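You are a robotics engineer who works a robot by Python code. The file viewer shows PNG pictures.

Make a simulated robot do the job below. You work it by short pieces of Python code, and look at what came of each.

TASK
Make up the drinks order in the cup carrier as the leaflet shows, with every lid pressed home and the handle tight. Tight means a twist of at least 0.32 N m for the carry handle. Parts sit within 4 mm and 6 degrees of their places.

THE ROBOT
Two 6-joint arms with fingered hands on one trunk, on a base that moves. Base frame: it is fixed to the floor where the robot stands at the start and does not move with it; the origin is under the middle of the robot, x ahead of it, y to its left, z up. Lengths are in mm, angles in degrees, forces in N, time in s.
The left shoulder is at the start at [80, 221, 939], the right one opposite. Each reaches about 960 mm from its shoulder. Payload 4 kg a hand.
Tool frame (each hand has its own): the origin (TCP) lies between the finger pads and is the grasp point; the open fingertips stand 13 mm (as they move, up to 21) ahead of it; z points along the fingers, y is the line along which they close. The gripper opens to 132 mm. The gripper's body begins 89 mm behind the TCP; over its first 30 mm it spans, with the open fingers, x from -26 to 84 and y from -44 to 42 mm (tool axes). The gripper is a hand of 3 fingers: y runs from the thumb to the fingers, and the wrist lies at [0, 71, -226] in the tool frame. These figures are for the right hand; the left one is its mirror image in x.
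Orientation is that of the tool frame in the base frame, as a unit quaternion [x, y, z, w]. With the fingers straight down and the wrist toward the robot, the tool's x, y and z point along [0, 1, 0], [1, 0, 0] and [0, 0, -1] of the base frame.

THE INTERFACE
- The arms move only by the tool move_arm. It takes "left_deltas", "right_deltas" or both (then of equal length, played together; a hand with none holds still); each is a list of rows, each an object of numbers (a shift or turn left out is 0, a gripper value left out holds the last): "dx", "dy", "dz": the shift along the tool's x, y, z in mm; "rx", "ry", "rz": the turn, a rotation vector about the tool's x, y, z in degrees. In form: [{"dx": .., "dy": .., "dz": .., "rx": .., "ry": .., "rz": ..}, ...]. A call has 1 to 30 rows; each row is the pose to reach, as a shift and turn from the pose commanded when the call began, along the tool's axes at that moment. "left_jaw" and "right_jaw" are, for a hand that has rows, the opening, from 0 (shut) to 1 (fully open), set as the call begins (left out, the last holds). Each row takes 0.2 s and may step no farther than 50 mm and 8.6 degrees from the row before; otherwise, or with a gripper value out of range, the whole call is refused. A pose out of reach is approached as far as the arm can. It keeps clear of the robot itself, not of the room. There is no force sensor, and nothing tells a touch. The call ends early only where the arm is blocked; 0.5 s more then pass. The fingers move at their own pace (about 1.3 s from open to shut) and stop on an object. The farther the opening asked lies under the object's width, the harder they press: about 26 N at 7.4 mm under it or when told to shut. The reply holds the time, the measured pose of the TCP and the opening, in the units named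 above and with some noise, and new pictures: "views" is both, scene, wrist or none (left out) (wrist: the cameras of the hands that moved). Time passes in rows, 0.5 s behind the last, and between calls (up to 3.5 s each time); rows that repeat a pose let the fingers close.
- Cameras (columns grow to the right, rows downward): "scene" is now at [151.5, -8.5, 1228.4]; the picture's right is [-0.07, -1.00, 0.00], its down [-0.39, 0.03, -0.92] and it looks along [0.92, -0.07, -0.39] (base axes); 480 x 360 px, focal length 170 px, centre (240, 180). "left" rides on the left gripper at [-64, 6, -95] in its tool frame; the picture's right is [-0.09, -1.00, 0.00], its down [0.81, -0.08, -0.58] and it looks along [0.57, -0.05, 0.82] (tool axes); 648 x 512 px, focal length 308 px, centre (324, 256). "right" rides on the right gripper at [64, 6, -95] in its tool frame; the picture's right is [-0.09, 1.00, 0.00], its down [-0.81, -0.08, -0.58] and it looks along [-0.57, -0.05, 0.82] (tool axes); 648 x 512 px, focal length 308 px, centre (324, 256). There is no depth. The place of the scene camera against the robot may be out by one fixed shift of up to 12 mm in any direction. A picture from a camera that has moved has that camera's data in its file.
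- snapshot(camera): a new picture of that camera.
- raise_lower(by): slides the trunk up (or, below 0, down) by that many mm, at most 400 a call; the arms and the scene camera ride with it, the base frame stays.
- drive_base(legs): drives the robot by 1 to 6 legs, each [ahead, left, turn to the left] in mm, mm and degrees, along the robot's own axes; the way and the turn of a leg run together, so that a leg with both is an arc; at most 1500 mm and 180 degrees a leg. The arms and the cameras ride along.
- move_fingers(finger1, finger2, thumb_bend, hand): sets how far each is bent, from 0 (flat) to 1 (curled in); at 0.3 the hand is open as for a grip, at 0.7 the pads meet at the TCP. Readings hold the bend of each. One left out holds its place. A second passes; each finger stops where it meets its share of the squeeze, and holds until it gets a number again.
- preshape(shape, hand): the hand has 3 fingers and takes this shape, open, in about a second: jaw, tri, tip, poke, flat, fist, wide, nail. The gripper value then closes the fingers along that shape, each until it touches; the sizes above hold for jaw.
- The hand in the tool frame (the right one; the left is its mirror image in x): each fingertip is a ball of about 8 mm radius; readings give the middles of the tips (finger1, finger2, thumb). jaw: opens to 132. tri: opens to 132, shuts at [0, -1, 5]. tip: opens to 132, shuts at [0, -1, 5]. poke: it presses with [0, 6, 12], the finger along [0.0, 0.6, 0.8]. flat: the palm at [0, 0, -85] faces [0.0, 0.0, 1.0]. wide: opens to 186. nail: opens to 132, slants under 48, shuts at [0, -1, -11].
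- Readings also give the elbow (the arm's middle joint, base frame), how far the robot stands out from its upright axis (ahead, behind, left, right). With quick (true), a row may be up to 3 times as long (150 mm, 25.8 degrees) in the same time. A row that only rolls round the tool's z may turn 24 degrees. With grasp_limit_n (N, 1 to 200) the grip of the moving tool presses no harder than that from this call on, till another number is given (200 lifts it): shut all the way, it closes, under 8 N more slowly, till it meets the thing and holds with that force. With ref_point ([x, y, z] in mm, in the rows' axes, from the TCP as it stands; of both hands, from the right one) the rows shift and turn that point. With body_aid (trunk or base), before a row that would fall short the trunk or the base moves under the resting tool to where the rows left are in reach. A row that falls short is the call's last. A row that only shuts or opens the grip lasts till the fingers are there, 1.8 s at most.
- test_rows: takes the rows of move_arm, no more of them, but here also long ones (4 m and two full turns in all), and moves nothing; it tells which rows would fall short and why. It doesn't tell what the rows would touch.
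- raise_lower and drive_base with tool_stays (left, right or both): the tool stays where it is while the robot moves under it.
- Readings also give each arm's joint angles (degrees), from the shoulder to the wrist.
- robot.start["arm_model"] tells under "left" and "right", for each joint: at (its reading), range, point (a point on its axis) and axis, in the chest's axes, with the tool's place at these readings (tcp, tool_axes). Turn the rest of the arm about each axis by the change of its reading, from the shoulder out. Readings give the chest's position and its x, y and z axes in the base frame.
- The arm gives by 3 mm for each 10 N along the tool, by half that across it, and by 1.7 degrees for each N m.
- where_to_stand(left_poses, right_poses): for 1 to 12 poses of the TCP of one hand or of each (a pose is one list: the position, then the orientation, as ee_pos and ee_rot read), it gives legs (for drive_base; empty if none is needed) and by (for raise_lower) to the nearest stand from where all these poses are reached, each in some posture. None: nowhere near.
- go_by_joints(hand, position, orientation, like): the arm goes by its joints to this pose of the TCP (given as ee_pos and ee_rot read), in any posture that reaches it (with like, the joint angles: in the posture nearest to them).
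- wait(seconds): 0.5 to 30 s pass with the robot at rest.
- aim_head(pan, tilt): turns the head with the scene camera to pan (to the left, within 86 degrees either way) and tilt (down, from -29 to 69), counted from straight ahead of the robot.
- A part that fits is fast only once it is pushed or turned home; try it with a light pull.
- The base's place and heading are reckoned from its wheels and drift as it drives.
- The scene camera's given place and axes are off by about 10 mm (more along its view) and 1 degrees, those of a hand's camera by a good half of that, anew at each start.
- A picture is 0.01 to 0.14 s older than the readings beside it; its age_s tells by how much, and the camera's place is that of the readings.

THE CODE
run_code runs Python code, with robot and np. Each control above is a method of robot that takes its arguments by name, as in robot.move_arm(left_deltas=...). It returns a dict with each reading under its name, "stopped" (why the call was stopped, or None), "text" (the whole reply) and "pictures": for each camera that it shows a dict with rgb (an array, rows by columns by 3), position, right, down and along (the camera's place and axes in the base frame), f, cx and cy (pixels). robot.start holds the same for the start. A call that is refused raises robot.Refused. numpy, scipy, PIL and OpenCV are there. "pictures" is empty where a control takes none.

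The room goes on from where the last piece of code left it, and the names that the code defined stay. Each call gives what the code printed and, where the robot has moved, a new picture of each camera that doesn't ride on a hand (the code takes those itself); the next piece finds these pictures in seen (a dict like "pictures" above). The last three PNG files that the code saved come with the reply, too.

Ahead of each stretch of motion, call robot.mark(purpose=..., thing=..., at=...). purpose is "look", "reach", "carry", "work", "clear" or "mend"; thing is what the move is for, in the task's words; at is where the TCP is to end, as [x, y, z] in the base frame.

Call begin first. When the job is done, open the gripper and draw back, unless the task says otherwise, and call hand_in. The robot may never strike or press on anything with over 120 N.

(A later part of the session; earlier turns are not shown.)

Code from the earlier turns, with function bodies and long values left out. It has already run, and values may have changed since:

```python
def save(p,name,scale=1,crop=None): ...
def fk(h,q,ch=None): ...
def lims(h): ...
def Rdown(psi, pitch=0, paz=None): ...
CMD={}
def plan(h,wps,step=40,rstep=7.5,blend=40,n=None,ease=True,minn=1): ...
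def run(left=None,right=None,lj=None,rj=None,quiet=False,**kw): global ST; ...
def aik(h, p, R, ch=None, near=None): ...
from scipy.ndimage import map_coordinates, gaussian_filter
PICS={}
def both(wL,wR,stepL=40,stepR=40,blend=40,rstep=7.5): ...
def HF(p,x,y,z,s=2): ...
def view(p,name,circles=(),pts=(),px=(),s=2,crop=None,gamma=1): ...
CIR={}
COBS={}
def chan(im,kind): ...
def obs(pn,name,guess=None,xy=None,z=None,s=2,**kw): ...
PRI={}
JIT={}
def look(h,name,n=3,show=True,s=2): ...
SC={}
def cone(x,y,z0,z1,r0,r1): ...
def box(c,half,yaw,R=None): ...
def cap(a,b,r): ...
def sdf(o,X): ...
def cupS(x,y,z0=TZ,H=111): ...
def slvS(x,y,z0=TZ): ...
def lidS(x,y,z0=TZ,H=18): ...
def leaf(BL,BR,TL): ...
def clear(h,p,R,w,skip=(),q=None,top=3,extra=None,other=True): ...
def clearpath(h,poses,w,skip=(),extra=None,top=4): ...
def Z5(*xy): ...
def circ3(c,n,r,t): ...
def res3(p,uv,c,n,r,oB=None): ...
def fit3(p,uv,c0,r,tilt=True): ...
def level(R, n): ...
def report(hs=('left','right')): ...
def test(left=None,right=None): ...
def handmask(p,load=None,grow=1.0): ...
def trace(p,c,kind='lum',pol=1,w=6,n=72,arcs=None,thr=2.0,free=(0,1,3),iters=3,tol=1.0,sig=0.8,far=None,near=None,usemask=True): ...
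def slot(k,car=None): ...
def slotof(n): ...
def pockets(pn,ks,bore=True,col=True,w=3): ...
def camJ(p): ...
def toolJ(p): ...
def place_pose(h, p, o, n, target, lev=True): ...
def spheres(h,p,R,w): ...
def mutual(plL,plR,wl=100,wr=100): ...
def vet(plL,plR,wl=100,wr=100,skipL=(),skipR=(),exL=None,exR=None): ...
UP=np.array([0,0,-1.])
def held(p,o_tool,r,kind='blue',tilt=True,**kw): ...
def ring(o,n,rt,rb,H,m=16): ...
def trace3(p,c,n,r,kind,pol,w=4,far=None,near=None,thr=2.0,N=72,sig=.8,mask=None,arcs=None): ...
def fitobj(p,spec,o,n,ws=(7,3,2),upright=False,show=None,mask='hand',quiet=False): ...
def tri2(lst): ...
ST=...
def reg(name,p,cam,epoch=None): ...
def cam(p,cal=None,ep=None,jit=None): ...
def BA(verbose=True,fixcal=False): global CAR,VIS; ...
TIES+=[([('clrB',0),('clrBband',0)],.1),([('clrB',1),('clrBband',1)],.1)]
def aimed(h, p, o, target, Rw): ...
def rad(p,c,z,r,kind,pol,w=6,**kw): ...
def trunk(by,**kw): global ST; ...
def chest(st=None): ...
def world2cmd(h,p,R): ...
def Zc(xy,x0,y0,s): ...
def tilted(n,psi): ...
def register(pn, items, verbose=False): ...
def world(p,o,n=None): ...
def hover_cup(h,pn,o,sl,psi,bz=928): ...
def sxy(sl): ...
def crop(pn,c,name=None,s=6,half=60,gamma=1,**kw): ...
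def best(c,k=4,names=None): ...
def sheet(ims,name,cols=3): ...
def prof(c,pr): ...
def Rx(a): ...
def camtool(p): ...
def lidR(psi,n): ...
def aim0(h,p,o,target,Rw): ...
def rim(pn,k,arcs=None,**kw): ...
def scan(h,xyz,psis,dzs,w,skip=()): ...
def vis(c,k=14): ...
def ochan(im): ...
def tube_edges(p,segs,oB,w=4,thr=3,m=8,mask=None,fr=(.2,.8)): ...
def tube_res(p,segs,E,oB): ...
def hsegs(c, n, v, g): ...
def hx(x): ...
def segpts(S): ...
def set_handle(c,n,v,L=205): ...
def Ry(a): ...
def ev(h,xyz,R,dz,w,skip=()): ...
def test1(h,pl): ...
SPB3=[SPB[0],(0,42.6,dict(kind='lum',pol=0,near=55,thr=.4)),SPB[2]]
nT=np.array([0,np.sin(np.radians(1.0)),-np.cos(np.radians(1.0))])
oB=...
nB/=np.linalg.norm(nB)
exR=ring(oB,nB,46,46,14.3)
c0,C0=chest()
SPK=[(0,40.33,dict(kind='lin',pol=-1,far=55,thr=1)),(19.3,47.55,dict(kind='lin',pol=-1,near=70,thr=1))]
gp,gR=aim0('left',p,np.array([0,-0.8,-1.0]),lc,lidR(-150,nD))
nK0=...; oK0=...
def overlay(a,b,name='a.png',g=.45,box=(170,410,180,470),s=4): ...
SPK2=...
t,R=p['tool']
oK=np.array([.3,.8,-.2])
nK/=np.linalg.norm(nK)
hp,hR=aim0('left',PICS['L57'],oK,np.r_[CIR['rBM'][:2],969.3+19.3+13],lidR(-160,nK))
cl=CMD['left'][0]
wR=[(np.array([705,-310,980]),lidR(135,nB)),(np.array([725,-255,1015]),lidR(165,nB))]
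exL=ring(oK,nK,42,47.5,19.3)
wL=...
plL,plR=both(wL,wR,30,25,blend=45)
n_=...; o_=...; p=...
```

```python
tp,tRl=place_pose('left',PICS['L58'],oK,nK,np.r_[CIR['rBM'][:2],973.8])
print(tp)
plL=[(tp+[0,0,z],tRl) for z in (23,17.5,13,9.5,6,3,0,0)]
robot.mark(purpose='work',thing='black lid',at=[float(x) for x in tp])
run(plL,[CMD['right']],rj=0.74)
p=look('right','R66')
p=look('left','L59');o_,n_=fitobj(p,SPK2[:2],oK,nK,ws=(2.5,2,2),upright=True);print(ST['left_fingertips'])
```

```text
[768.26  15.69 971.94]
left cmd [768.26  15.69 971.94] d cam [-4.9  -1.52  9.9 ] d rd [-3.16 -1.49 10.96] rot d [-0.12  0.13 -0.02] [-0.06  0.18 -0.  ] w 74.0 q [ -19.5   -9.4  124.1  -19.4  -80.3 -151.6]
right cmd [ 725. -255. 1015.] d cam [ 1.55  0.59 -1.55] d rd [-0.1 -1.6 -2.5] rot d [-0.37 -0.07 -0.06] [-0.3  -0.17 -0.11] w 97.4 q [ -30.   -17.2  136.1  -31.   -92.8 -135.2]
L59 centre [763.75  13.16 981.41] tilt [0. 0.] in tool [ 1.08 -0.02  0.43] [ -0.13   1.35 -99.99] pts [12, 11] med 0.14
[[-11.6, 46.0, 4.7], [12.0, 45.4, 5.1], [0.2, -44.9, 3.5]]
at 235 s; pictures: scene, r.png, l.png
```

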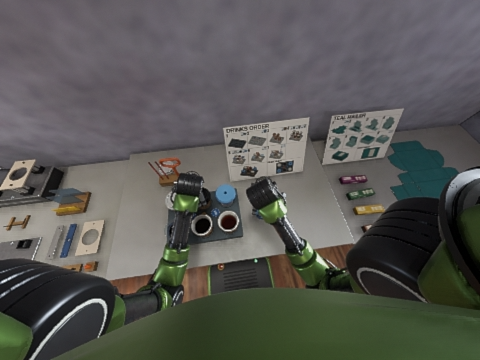

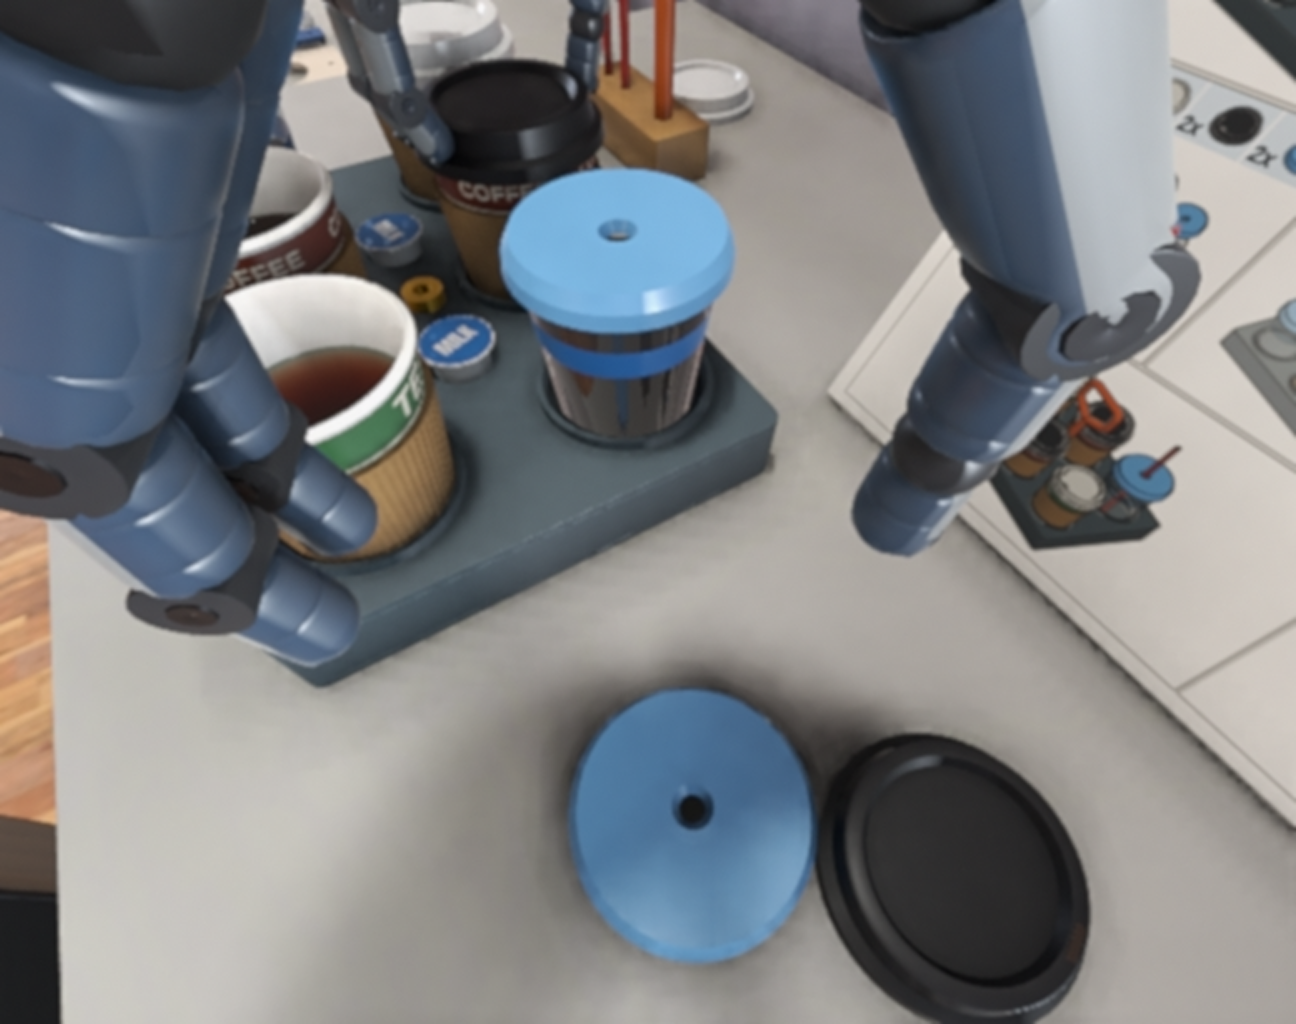

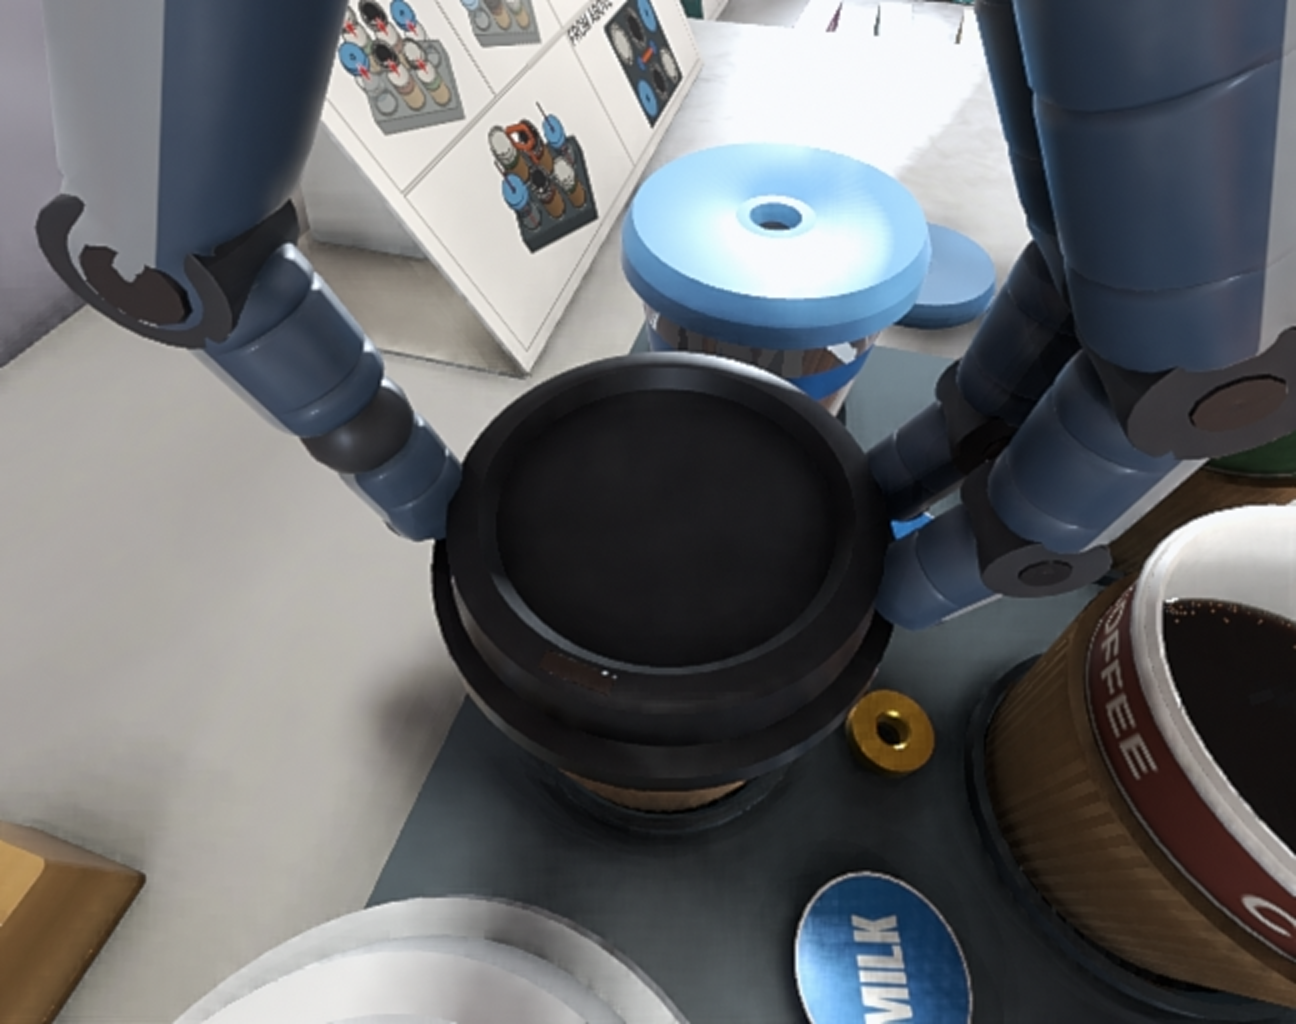

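```python
run([(tp+[0,0,z],tRl) for z in (4,8,12,15.5)],None)
p=look('right','R67')
sheet([view(PICS['R66'],None,crop=(190,10,330,130),s=5,gamma=.7),view(p,None,crop=(190,10,330,130),s=5,gamma=.7)],'r.png',2)
t,R=p['tool']
ob,nb=fitobj(p,SPB3,R.T@(np.array([745,-277,864.3])-t),R.T@UP,upright=True,ws=(14,8,3,2),show='a.png')
o_,n_=fitobj(p,SPK,R.T@(np.array([815,-339.5,869.6])-t),R.T@UP,upright=True,ws=(5,3,2))
```

```text
left cmd [768.26  15.69 987.44] d cam [-3.99 -1.83  0.33] d rd [-4.06 -0.69  2.86] rot d [0.05 0.14 0.  ] [ 0.13  0.05 -0.01] w 74.1 q [ -19.7   -9.3  125.4  -19.6  -81.6 -151.9]
R67 centre [ 733.5  -272.09  852.47] tilt [-0. -0.] in tool [ 15.18 -13.22 161.55] [  0.51   1.36 -99.99] pts [2, 12, 0] med 0.30
R67 centre [ 815.85 -339.52  867.59] tilt [-0. -0.] in tool [  59.07 -110.01  145.34] [  0.51   1.36 -99.99] pts [22, 23] med 0.12
at 236 s; pictures: scene, r.png, a.png
```

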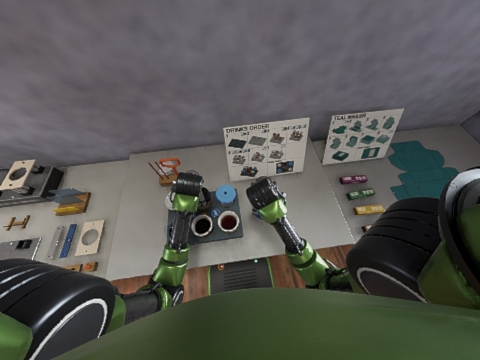

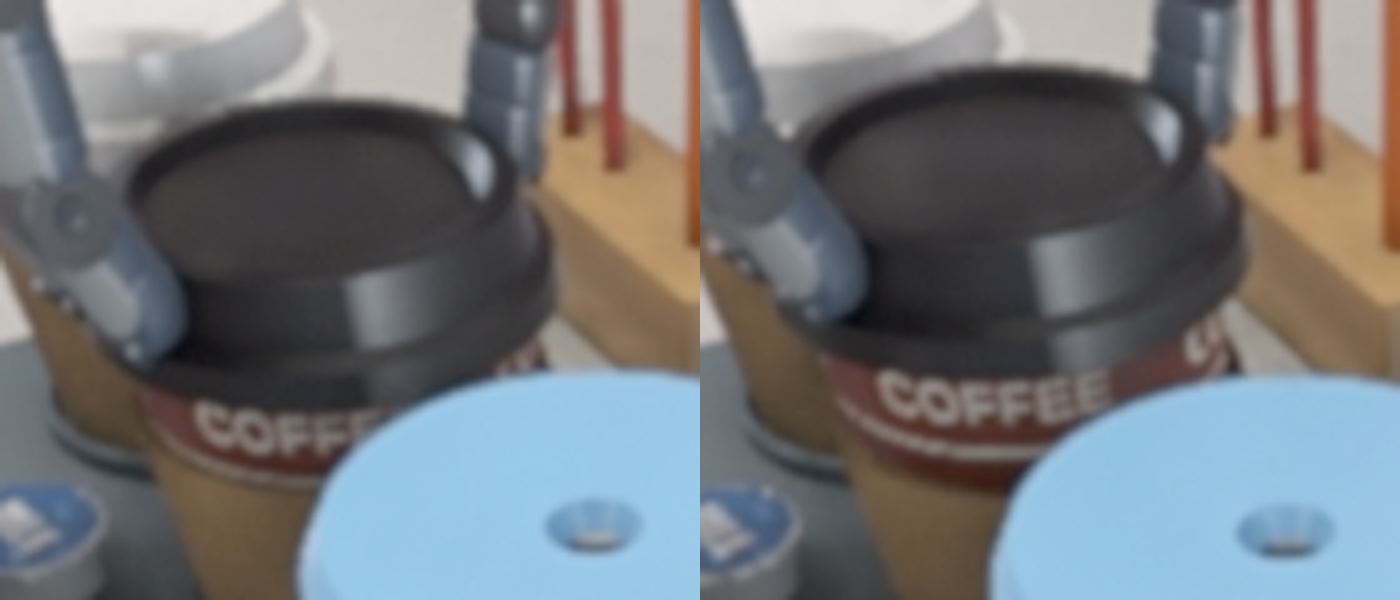

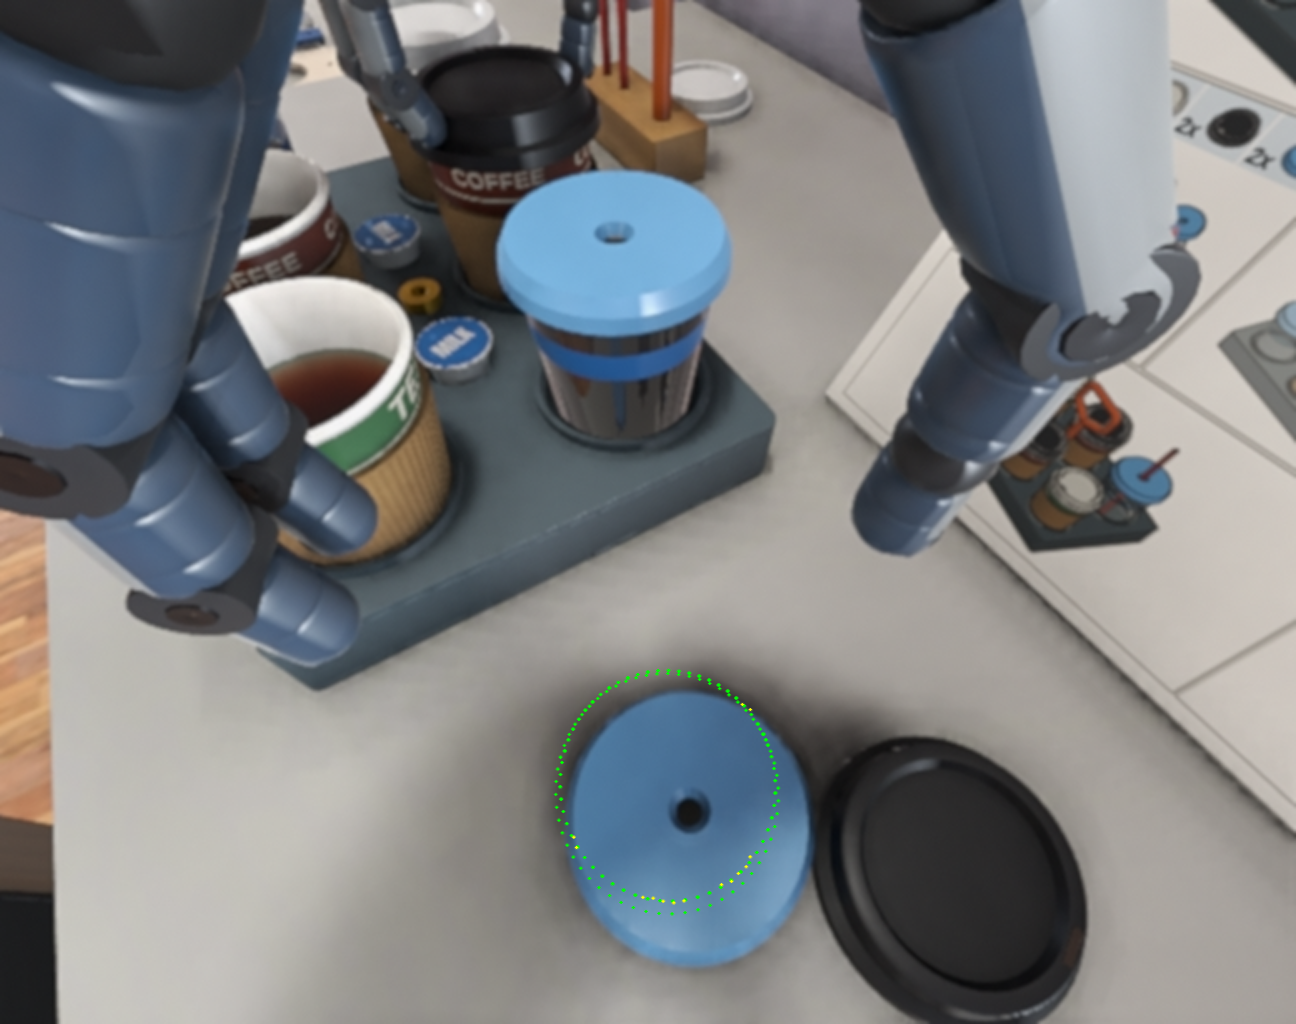

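```python
p=PICS['R67'];t,R=p['tool'];g=HF(p,690,809,864.3);print(g)
ob,nb=fitobj(p,SPB3,R.T@(g-t),R.T@UP,upright=True,ws=(4,3,2),show='a.png')
bu=g[:2];SC['buB']=cone(bu[0],bu[1],850.3,864.3,46.2,45);SC['blB']=cone(815.3,-339.5,850.3,869.6,47.5,42);SC['lBM']=cone(763.4,13.4,962,982,47.5,42)
print(np.linalg.norm(bu-[815.3,-339.5]),np.degrees(np.arctan2(-339.5-bu[1],815.3-bu[0])))
for ps in (85,90,100,110,170,180): print(ps,ev('right',np.r_[bu,863],Rdown(ps),0,98,('buB',)),ev('right',np.r_[bu,900],Rdown(ps),0,98,('buB',)))
```

```text
[ 735.55 -288.16  864.3 ]
R67 centre [ 735.3  -288.98  872.62] tilt [0. 0.] in tool [ 31.13 -19.06 141.4 ] [  0.51   1.36 -99.99] pts [22, 16, 16] med 0.30
94.84099542409568 -32.77137467949674
85 lim lim
90 m1 q4=104 c25 blB/thumbT lim
100 m6 q4=105 c15 blB/thumbT m2 q4=111 c29 blB/thumbT
110 m12 q4=107 c6 blB/thumbT m8 q4=113 c23 blB/thumbT
170 m31 q4=115 c-5 blB/thumbT m25 q4=121 c18 blB/thumbT
180 m24 q4=115 c2 blB/thumbT m22 q4=122 c21 blB/thumbT
at 236 s; pictures: a.png
```

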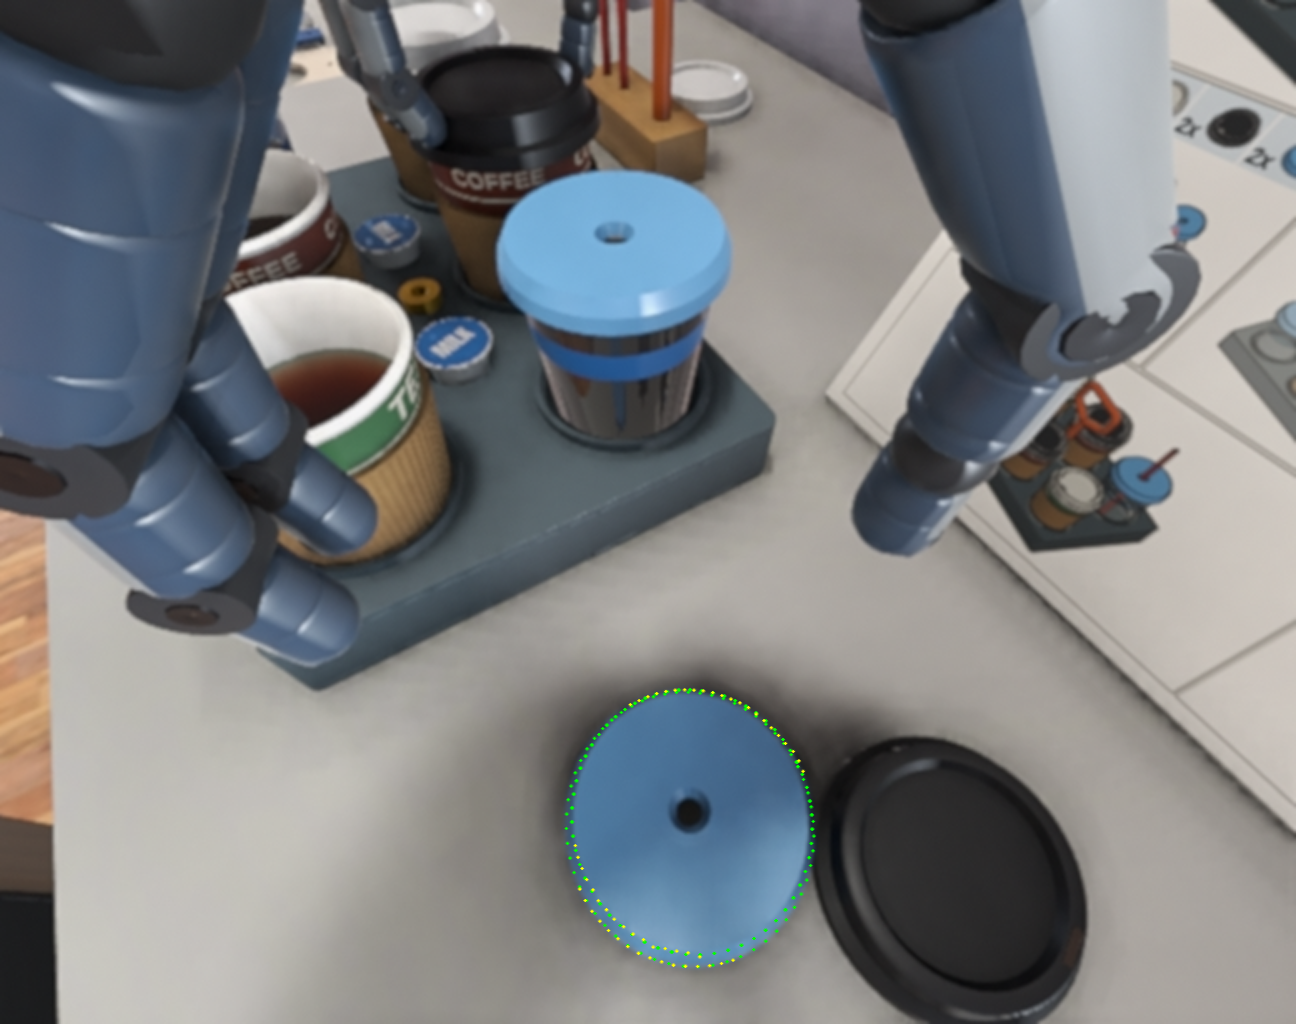

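```python
for ps in (188,192): print(ps,ev('right',np.r_[bu,863],Rdown(ps),0,98,('buB',)),ev('right',np.r_[bu,900],Rdown(ps),0,98,('buB',)))
import io,contextlib
def mut(a,b,wl=95,wr=85):
    with contextlib.redirect_stdout(io.StringIO()): return mutual([a],[b],wl,wr)
FLp=np.r_[CIR['rFL'][:2],985];FMp=np.r_[CIR['rFM'][:2],985]
for ps in (195,215,230): print(ps,ev('right',FLp,Rdown(ps),0,96,('cFL',)))
for W,ps in [((700,420,1010),-90),((640,450,1000),-80),((600,480,1000),-70),((560,500,1000),-60),((740,470,1010),-90)]:
    a=(np.array(W,float),Rdown(ps))
    print(W,ps,ev('left',W,Rdown(ps),0,95),[mut(a,(FLp,Rdown(q))) for q in (195,215,230)],mut(a,(FMp,Rdown(188))),mut(a,(np.array([908,161,1060.]),Rdown(188))))
```

```text
188 m12 q4=116 c9 blB/thumbT m11 q4=122 c25 blB/thumbT
192 m6 q4=116 c13 blB/thumbT m5 q4=122 c28 blB/thumbT
195 m24 q4=92 c25 lBL/thumbT
215 m33 q4=96 c33 lBL/thumbT
230 m17 q4=98 c27 cFM/fingerT
(700, 420, 1010) -90 m28 q4=107 c111 cFL/arm [np.float64(-19.9), np.float64(-4.3), np.float64(12.4)] 49.6 130.2
(640, 450, 1000) -80 m28 q4=107 c119 cFL/arm [np.float64(-7.5), np.float64(7.7), np.float64(24.1)] 58.4 184.6
(600, 480, 1000) -70 m27 q4=105 c125 cFL/arm [np.float64(-4.4), np.float64(12.4), np.float64(29.4)] 66.7 196.7
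(560, 500, 1000) -60 m25 q4=103 c131 cFL/arm [np.float64(0.8), np.float64(18.6), np.float64(35.9)] 74.0 202.9
(740, 470, 1010) -90 m31 q4=94 c119 cFL/arm [np.float64(-34.6), np.float64(-12.4), np.float64(6.0)] 59.2 155.1
at 236 s; pictures: none, as the robot has not moved
```

```python
for W,ps in [((600,380,1000),-70),((540,400,1000),-60),((500,420,1000),-55),((460,430,1000),-50),((420,440,1000),-45),((560,420,1040),-75)]:
    a=(np.array(W,float),Rdown(ps));q=aik('left',*a)
    print(W,ps,ev('left',W,Rdown(ps),0,95),np.round(C0.T@(fk('left',q)[2][2]-c0)),[mut(a,(FLp,Rdown(q))) for q in (195,215,225)],mut(a,(FMp,Rdown(188))))
```

```text
(600, 380, 1000) -70 m20 q4=119 c124 cFL/arm [  96.  236. -376.] [np.float64(19.7), np.float64(31.7), np.float64(37.1)] 58.3
(540, 400, 1000) -60 m20 q4=120 c135 cFL/arm [  88.  233. -376.] [np.float64(29.6), np.float64(37.1), np.float64(44.9)] 61.5
(500, 420, 1000) -55 m21 q4=120 c141 cFL/arm [  89.  238. -376.] [np.float64(28.7), np.float64(36.8), np.float64(44.9)] 63.1
(460, 430, 1000) -50 m22 q4=120 c146 cFL/arm [  87.  239. -376.] [np.float64(30.0), np.float64(38.3), np.float64(46.4)] 64.7
(420, 440, 1000) -45 m22 q4=119 c149 cFL/arm [  87.  244. -375.] [np.float64(30.3), np.float64(39.2), np.float64(47.5)] 67.2
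(560, 420, 1040) -75 m21 q4=123 c134 cFL/arm [ 107.  256. -373.] [np.float64(15.6), np.float64(26.2), np.float64(35.2)] 61.4
at 236 s; pictures: none, as the robot has not moved
```

```python
robot.mark(purpose='clear',thing='black lid',at=[580.,380.,1000.])
run([(tp+[0,0,z],tRl) for z in (12,9,7.3)],None)
run([CMD['left']],None,lj=0.72)
cl=CMD['left'][0]
wL=[(cl+[0,0,50],tRl),(np.array([720,200,1030]),Rdown(-120)),(np.array([580,380,1000]),Rdown(-66))]
wR=[(np.r_[bu+[-1.5,0.5],960],lidR(184,nT)),(np.r_[bu+[-1.5,0.5],890],lidR(188,nT))]
plL,plR=both(wL,wR,42,30,blend=40);print(len(plL))
if vet(plL,plR,95,97,skipL=('cBM','lBM','sBM')):
    robot.mark(purpose='mend',thing='blue lid',at=[float(bu[0]),float(bu[1]),863.])
    run(plL,plR)
    p=look('right','R68');t,R=p['tool']
    ob,nb=fitobj(p,SPB3,R.T@(np.r_[bu,864.3]-t),R.T@UP,upright=True,ws=(6,3,2),show='r.png');print(ST['right_fingertips'])
```

```text
left cmd [768.26  15.69 979.24] d cam [-4.75 -1.22  3.79] d rd [-4.26 -1.29  3.66] rot d [ 0.    0.11 -0.02] [ 0.04  0.11 -0.01] w 74.1 q [ -19.6   -9.7  124.6  -19.6  -80.5 -151.6]
left cmd [768.26  15.69 979.24] d cam [-4.81 -0.31  1.56] d rd [-4.56  0.21  3.46] rot d [ 0.1  -0.03  0.08] [ 0.04  0.11 -0.01] w 95.3 q [ -19.7   -9.8  124.5  -19.7  -80.3 -151.5]
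15
left rows 15 worst err 0.0 min margin 15.4
left clearance [(35.2, 'lBL', 'thumbT', 3), (36.1, 'cFM', 'fingerT', 0), (46.4, 'cBL', 'fingerT', 6), (53.5, 'lBR', 'fingerT', 0)]
right rows 15 worst err 0.0 min margin 10.9
right clearance [(14.6, 'buB', 'thumbT', 14), (19.1, 'blB', 'thumbT', 14), (71.5, 'cFR', 'fingerT', 0), (85.6, 'sFR', 'fingerT', 0)]
between arms (np.float64(120.9), 0)
left cmd [ 580.  380. 1000.] d cam [-3.95 -0.52  0.19] d rd [-3.4  0.4  1.7] rot d [-0.03 -0.11 -0.08] [-0.09 -0.14  0.01] w 94.7 q [  44.5   -3.8  122.   -34.1  -94.9 -129.4]
right cmd [ 734.05 -287.66  890.  ] d cam [ 1.28  0.31 -3.41] d rd [ 0.85 -0.34 -3.  ] rot d [-0.09 -0.21 -0.35] [-0.09 -0.03 -0.3 ] w 97.4 q [ -16.1  -25.4  120.6  -12.7  -57.9 -159.9]
R68 centre [ 735.92 -289.37  863.24] tilt [0. 0.] in tool [ 2.03 -0.64 23.34] [  0.21   1.4  -99.99] pts [22, 21, 0] med 0.12
[[12.0, 56.4, 5.0], [-11.3, 57.4, 5.1], [-0.5, -58.8, 3.9]]
at 242 s; pictures: scene, r.png
```

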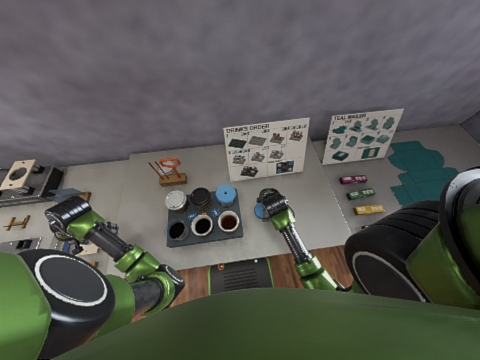

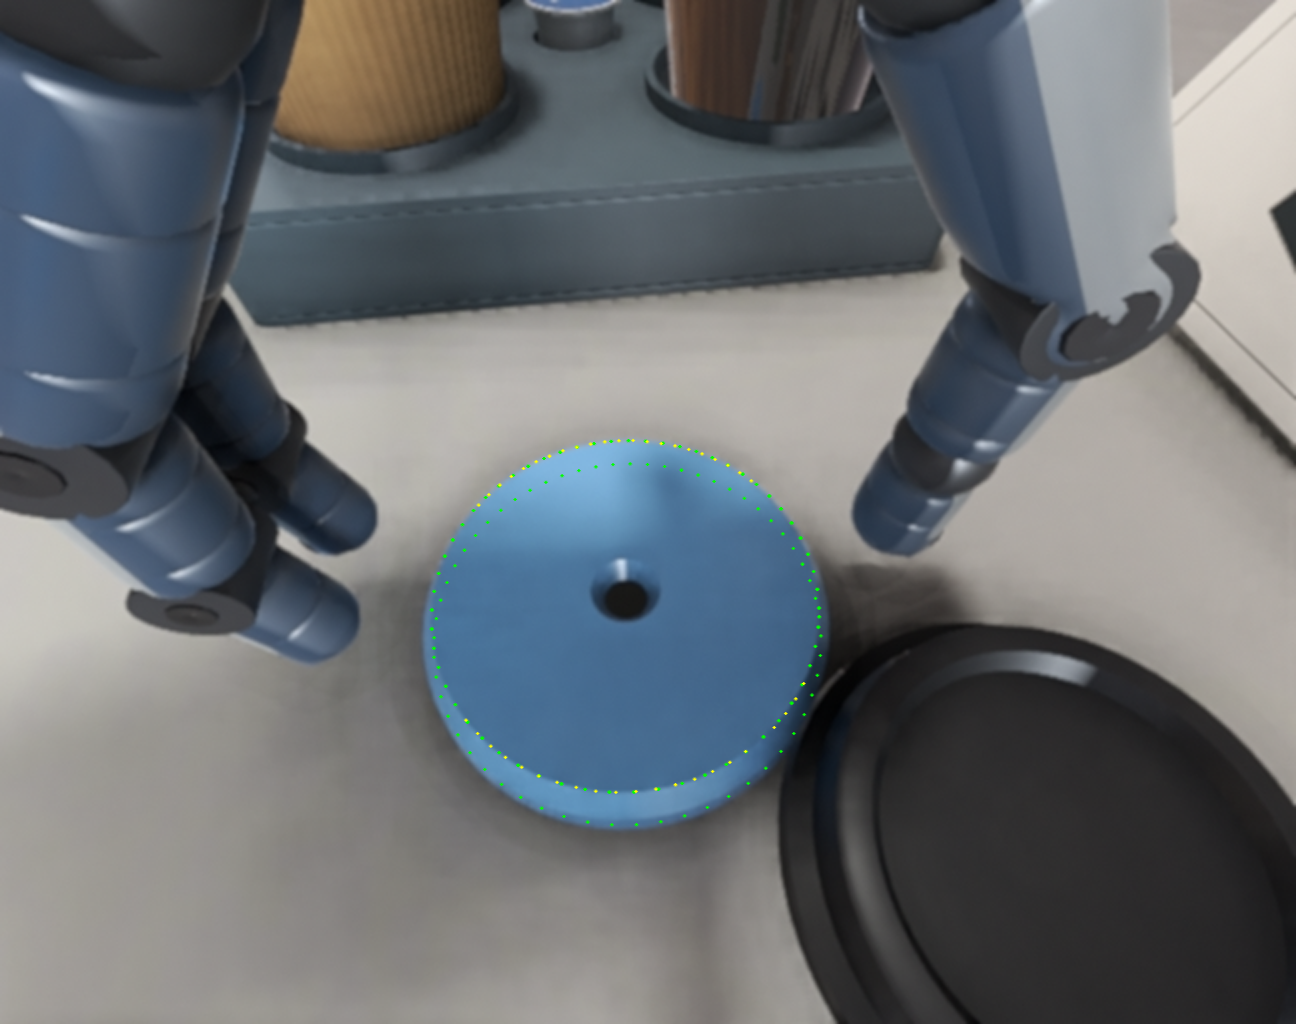

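```python
p=PICS['R68'];t,R=p['tool'];lc=t+R@ob
nT=np.array([0,np.sin(np.radians(1.3)),-np.cos(np.radians(1.3))])
gp,gRc=aim0('right',p,np.array([0,-0.3,-4.4]),lc,lidR(188,nT))
print(gp)
run(None,[(gp+[0,0,z],gRc) for z in (19,9,3,0)])
p=look('right','R69');ob,nb=fitobj(p,SPB3,np.array([0,0,-1.3]),nT,upright=True,ws=(6,3,2),show='r.png');print(ST['right_fingertips'])
```

```text
[ 734.24 -289.74  862.26]
right cmd [ 734.24 -289.74  862.26] d cam [ 1.69 -0.24  1.17] d rd [ 1.06 -0.46  1.74] rot d [-0.08 -1.1  -0.21] [-0.09 -1.19 -0.07] w 96.5 q [ -15.4  -25.4  116.4  -12.5  -53.2 -160.1]
R69 centre [ 735.93 -291.39  864.65] tilt [-0.  0.] in tool [ 1.4   0.21 -1.21] [   0.2     0.72 -100.  ] pts [22, 3, 16] med 0.13
[[12.0, 56.4, 5.0], [-11.3, 57.4, 5.1], [-0.4, -56.9, 3.9]]
at 244 s; pictures: scene, r.png
```

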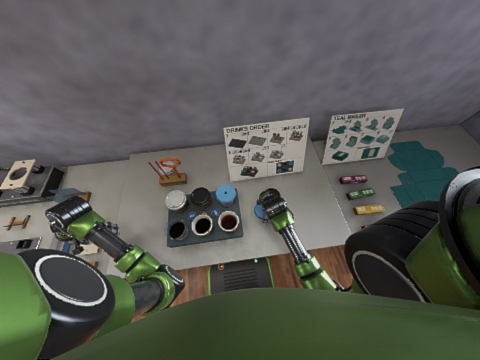

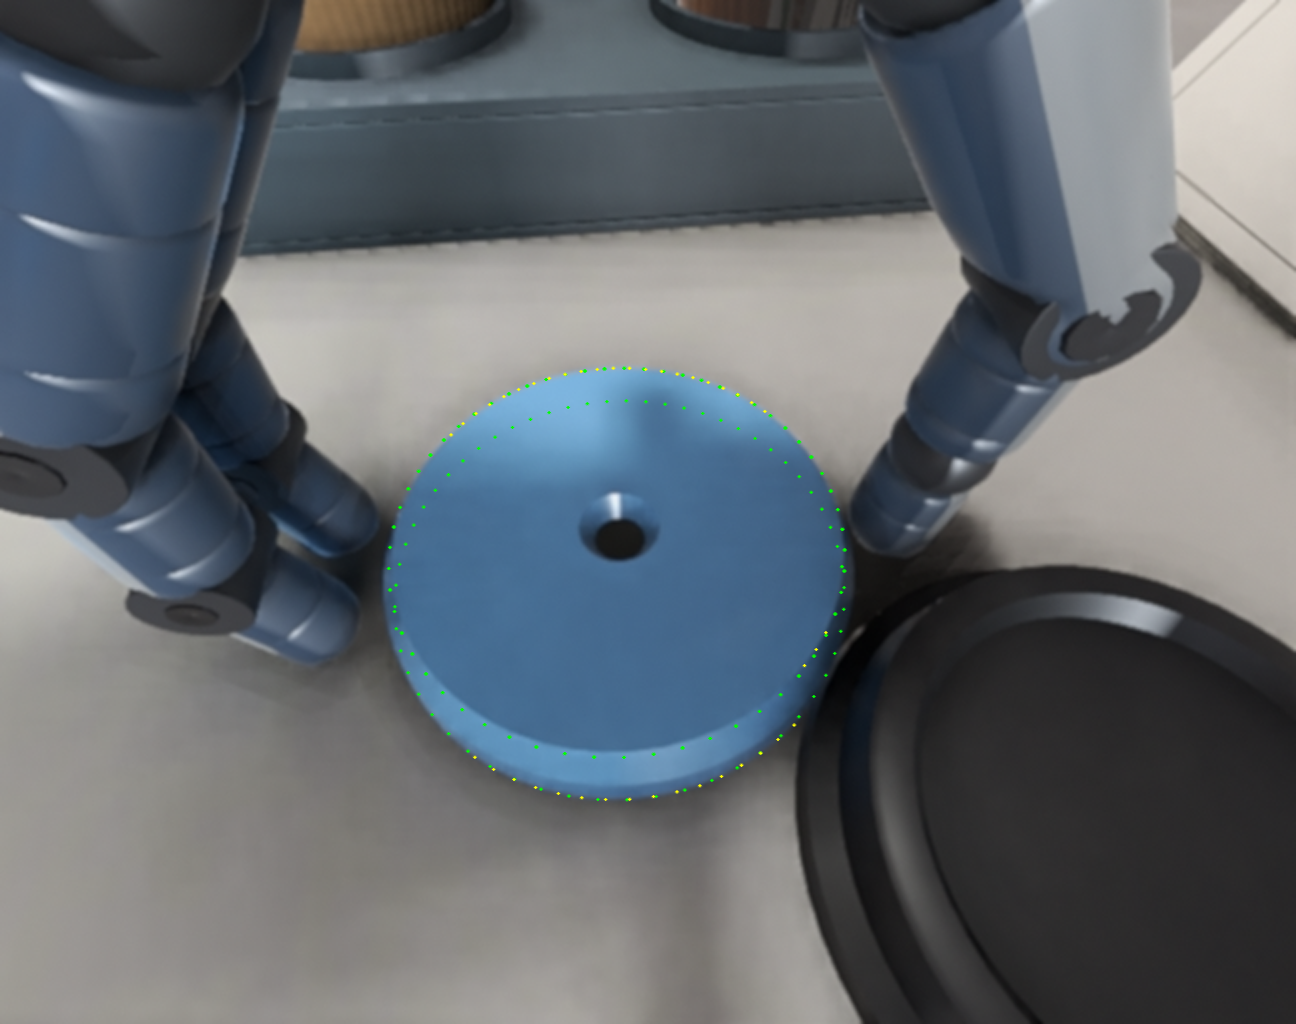

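```python
run(None,[CMD['right']],rj=0.618,grasp_limit_n=12)
p=look('right','R70');o_,n_=fitobj(p,SPB3,ob,nT,upright=True,ws=(4,3,2));print(ST['right_fingertips'])
run(None,[(gp+[0,0,z],gRc) for z in (1.5,2.5,3.2,5,10,18,26)])
p=look('right','R71');oB,nB_=fitobj(p,SPB3,o_,nT,upright=True,ws=(4,3,2),show='r.png');print(ST['right_fingertips'])
def lidw(pn):
    im=chan(PICS[pn]['rgb'][::-1,::-1],'blue');im=gaussian_filter(im,.7)
    col=im[170:420,308:316].mean(1);g=np.gradient(col);a=g[:40].argmax();b=len(g)-40+g[-40:].argmin()
    sp=lambda g,i:i+.5*(g[i-1]-g[i+1])/(g[i-1]-2*g[i]+g[i+1])
    return round(170+sp(g,a),2),round(170+sp(g,b),2)
for pn in ('R46','R49','R51','R52','R61','R62','R64','R69','R70','R71'): print(pn,lidw(pn))
```

```text
right cmd [ 734.24 -289.74  862.26] d cam [4.06 0.87 2.56] d rd [ 3.56 -0.06  1.14] rot d [-0.02 -0.78 -0.22] [-0.2  -0.79 -0.07] w 87.7 q [ -15.3  -25.1  116.4  -12.3  -53.6 -160.3]
R70 centre [ 738.33 -290.38  865.94] tilt [-0.  0.] in tool [ 1.5   0.2  -1.11] [  0.01   1.27 -99.99] pts [22, 6, 16] med 0.14
[[11.7, 51.4, 5.4], [-11.6, 51.3, 4.8], [-0.7, -53.7, 3.8]]
right cmd [ 734.24 -289.74  888.26] d cam [ 1.59  0.58 -1.67] d rd [-0.44 -0.76 -2.16] rot d [-0.19 -0.14 -0.13] [-0.18 -0.06 -0.23] w 83.6 q [ -15.3  -25.4  120.5  -11.6  -58.1 -161.4]
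R71 centre [ 734.69 -290.64  886.89] tilt [-0.  0.] in tool [ 1.29  1.36 -0.26] [  0.15   2.42 -99.97] pts [22, 7, 11] med 0.15
[[11.6, 51.0, 5.0], [-12.2, 50.0, 4.5], [-0.5, -52.2, 4.3]]
R46 (np.float64(184.12), np.float64(396.93))
R49 (np.float64(182.6), np.float64(398.21))
R51 (np.float64(185.13), np.float64(400.5))
R52 (np.float64(185.82), np.float64(401.06))
R61 (np.float64(184.61), np.float64(399.83))
R62 (np.float64(185.91), np.float64(400.49))
R64 (np.float64(183.27), np.float64(399.76))
R69 (np.float64(183.52), np.float64(399.12))
R70 (np.float64(183.97), np.float64(399.62))
R71 (np.float64(184.92), np.float64(400.03))
at 247 s; pictures: scene, r.png
```

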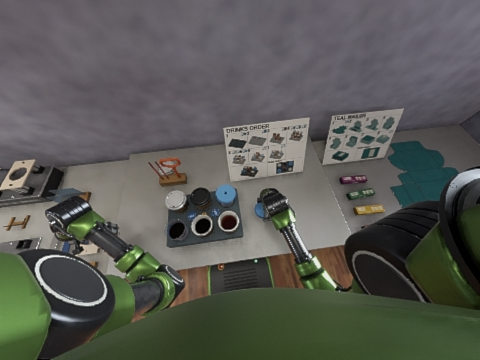

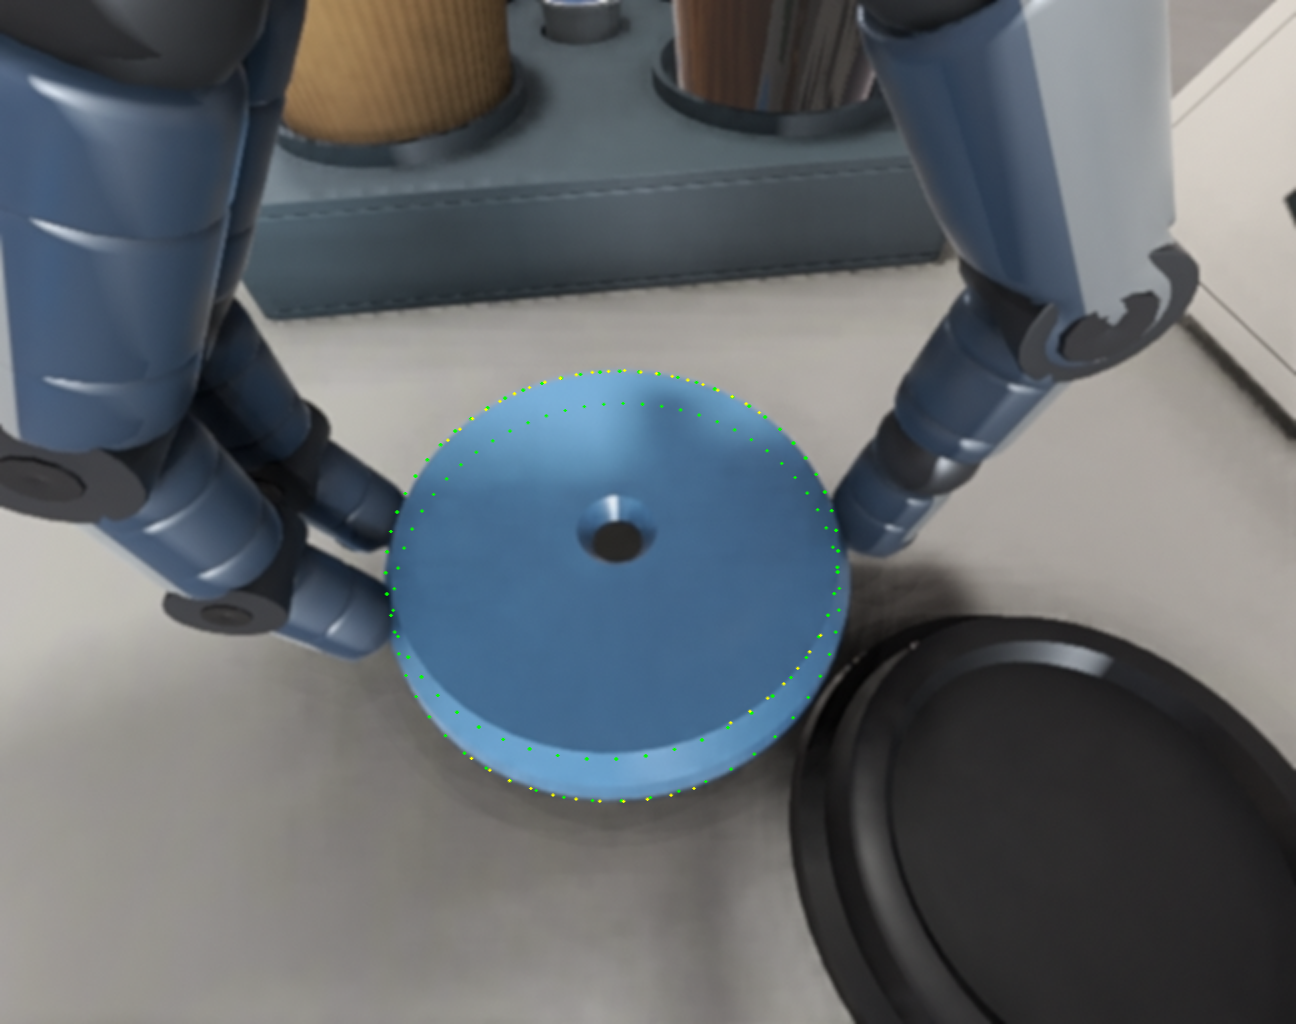

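```python
SC.pop('buB',None)
oB=np.array([1.0,1.3,-0.1]);nB=np.array([0,.015,-1]);nB/=np.linalg.norm(nB)
for pn in ('R32','R35','L49','L25','R41'):
    p=PICS[pn]
    if p.get('mask') is None: handmask(p)
CIR['bFL']=np.r_[slot('FL'),947.6,40];CIR['rFL']=np.r_[slot('FL'),970.3,42.5]
for pn in ('R32','R35','L49','R41','L25'):
    obs(pn,'bFL',kind='blue',pol=1,w=4,far=70,free=(0,1))
for pn in ('R32','R35'): rim(pn,'FL',pol=0,w=3)
PRI[('bFL',3)]=(40,.1);PRI[('rFL',3)]=(42.45,.1)
BA(verbose=['bFL','rFL','rBR']);print(slot('FL'))
sheet([crop(pn,np.r_[slot('FL'),950],half=70,s=5,circles=[CIR['bFL'],CIR['rFL']]) for pn in ('R32','L49')],'a.png',2)
fl=(CIR['bFL'][:2]+CIR['rFL'][:2])/2
hp,hR=aim0('right',PICS['R71'],oB,np.r_[fl,970.3+14.3+13],lidR(218,nB))
c=CMD['right'][0]
wR=[(c+[0,4,50],gRc),(np.array([715,-215,1010]),lidR(192,nB)),(np.array([690,-20,1018]),lidR(205,nB)),(hp+[0,0,14],hR),(hp,hR)]
plR=plan('right',wR,step=30,blend=45);print(len(plR),hp)
vet(None,plR,95,84,exR=ring(oB,nB,46,46,14.3))
```

```text
R32 bFL [615.56 102.26 947.6   40.  ] 27
R35 bFL [613.84 104.71 947.6   40.  ] 26
L49 bFL [614.62 107.03 947.6   40.  ] 4
R41 bFL [616.41 103.07 947.6   40.  ] 23
L25 bFL [613.84 106.7  947.6   40.  ] 5
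R32 rFL [615.07 104.13 970.3   42.5 ] 55
R35 rFL [613.37 107.23 970.3   42.5 ] 55
L [ 0.77 -5.23 -0.84 -0.39  0.89  0.71] R [-3.72  0.89 -4.69  0.62 -0.95  0.51] ep1 [-0.23  0.88  0.03] car [697.36   3.12   8.68 132.18 115.25] [0.32 0.29 0.05]
bFL [615.55 103.31 947.14  40.  ] [0.53 0.82 1.16 0.1 ]
rBR [ 779.71 -100.58  970.41   42.38] [0.37 0.38 1.05 0.12]
rFL [615.23 104.44 970.42  42.46] [0.47 1.43 1.31 0.1 ]
worst px [(('L49', 'rFM'), 1.5), (('L1', 'hdb'), 1.44), (('L2', 'slvM'), 1.43), (('L43', 'rBM'), 1.36), (('L19', 'bBLb'), 1.36)]
[614.62 107.06]
19 [614.21 104.88 999.15]
right rows 19 worst err 0.0 min margin 9.5
right clearance [(15.8, 'cFL', 'load', 18), (19.8, 'blB', 'load', 0), (21.0, 'lBM', 'load', 12), (21.7, 'lBR', 'load', 7)]
between arms (np.float64(42.0), 18)
at 247 s; pictures: scene, a.png
```

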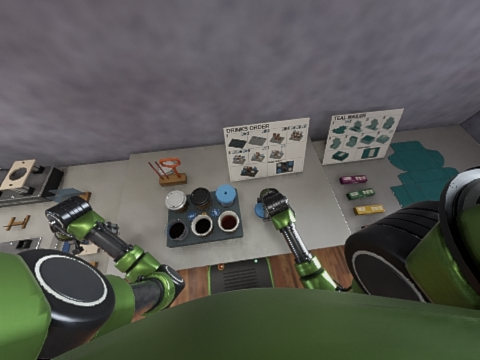

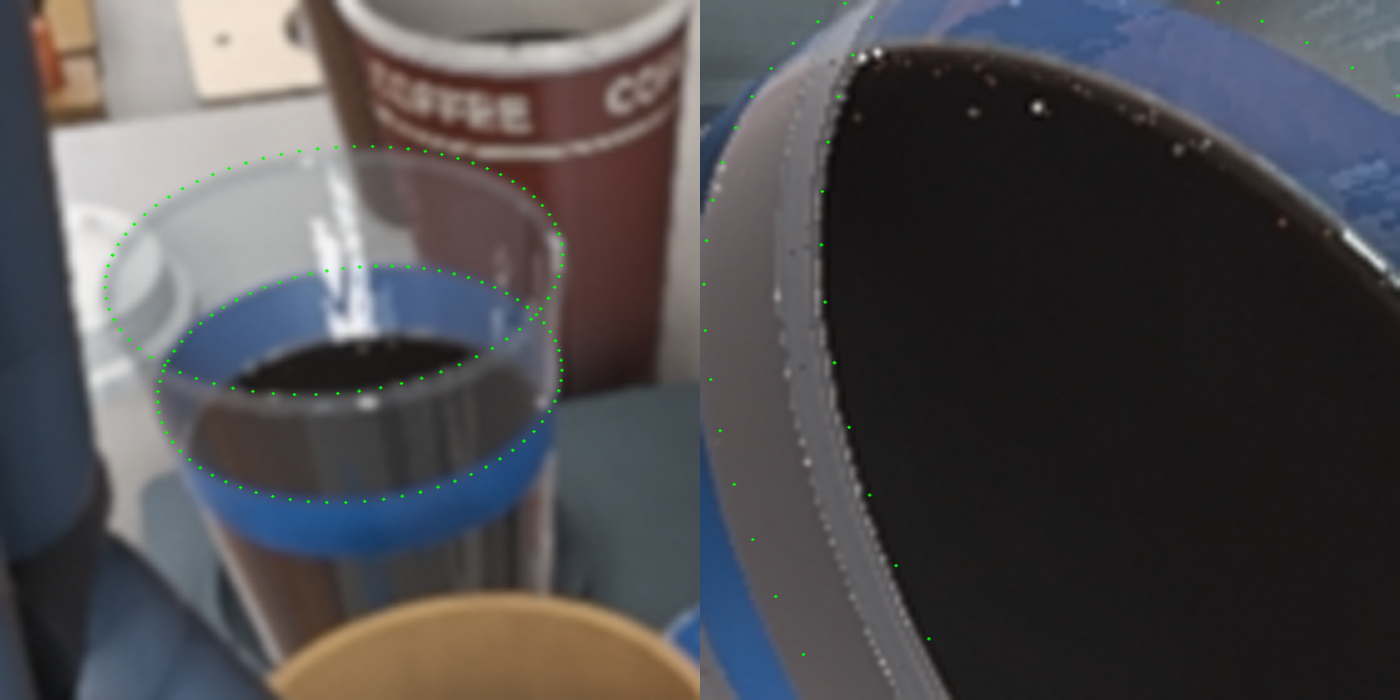

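```python
COBS.pop(('L49','bFL'),None);COBS.pop(('L25','bFL'),None)
g=np.r_[615.3,106.5,947.4,40]
pp=[]
for pn in ('L49','L50','L25'):
    p=PICS[pn]
    if p.get('mask') is None: handmask(p)
    c1,u1=trace(p,g,kind='blue',pol=-1,w=7,near=55,free=(0,1),iters=2);c2,u2=trace(p,g,kind='blue',pol=1,w=7,far=110,free=(0,1),iters=2)
    print(pn,c1,len(u1),c2,len(u2))
    u=np.vstack([x for x in (u1,u2) if len(x)>=5] or [np.zeros((0,2))])
    if len(u)>=6 and pn!='L50': COBS[(pn,'bFL')]=u
    pp.append(u)
TIES.append(([('bFL',0),('rFL',0)],0.3));TIES.append(([('bFL',1),('rFL',1)],0.3))
BA(verbose=['bFL','rFL'])
sheet([crop(pn,np.r_[slot('FL'),950],half=120,s=3,circles=[CIR['bFL'],CIR['rFL']],px=[u]) for pn,u in zip(('L49','L50','L25'),pp)],'a.png',2)
```

```text
L49 [615.93 105.62 947.4   40.  ] 14 [615.85 105.49 947.4   40.  ] 11
L50 [616.67 106.04 947.4   40.  ] 13 [615.72 105.34 947.4   40.  ] 8
L25 [613.7  106.29 947.4   40.  ] 15 [613.74 106.42 947.4   40.  ] 6
L [ 0.59 -5.11 -0.77 -0.39  0.91  0.71] R [-3.71  0.91 -4.71  0.62 -0.95  0.51] ep1 [-0.31  0.87  0.03] car [697.27   3.     8.69 132.11 115.19] [0.31 0.28 0.05]
bFL [614.97 104.72 946.29  40.09] [0.35 0.35 1.05 0.09]
rFL [615.02 104.7  970.28  42.47] [0.4  0.52 1.07 0.09]
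worst px [(('L49', 'rFM'), 1.49), (('L2', 'slvM'), 1.47), (('L1', 'hdb'), 1.43), (('L19', 'bBLb'), 1.38), (('L43', 'rBM'), 1.36)]
at 247 s; pictures: a.png
```

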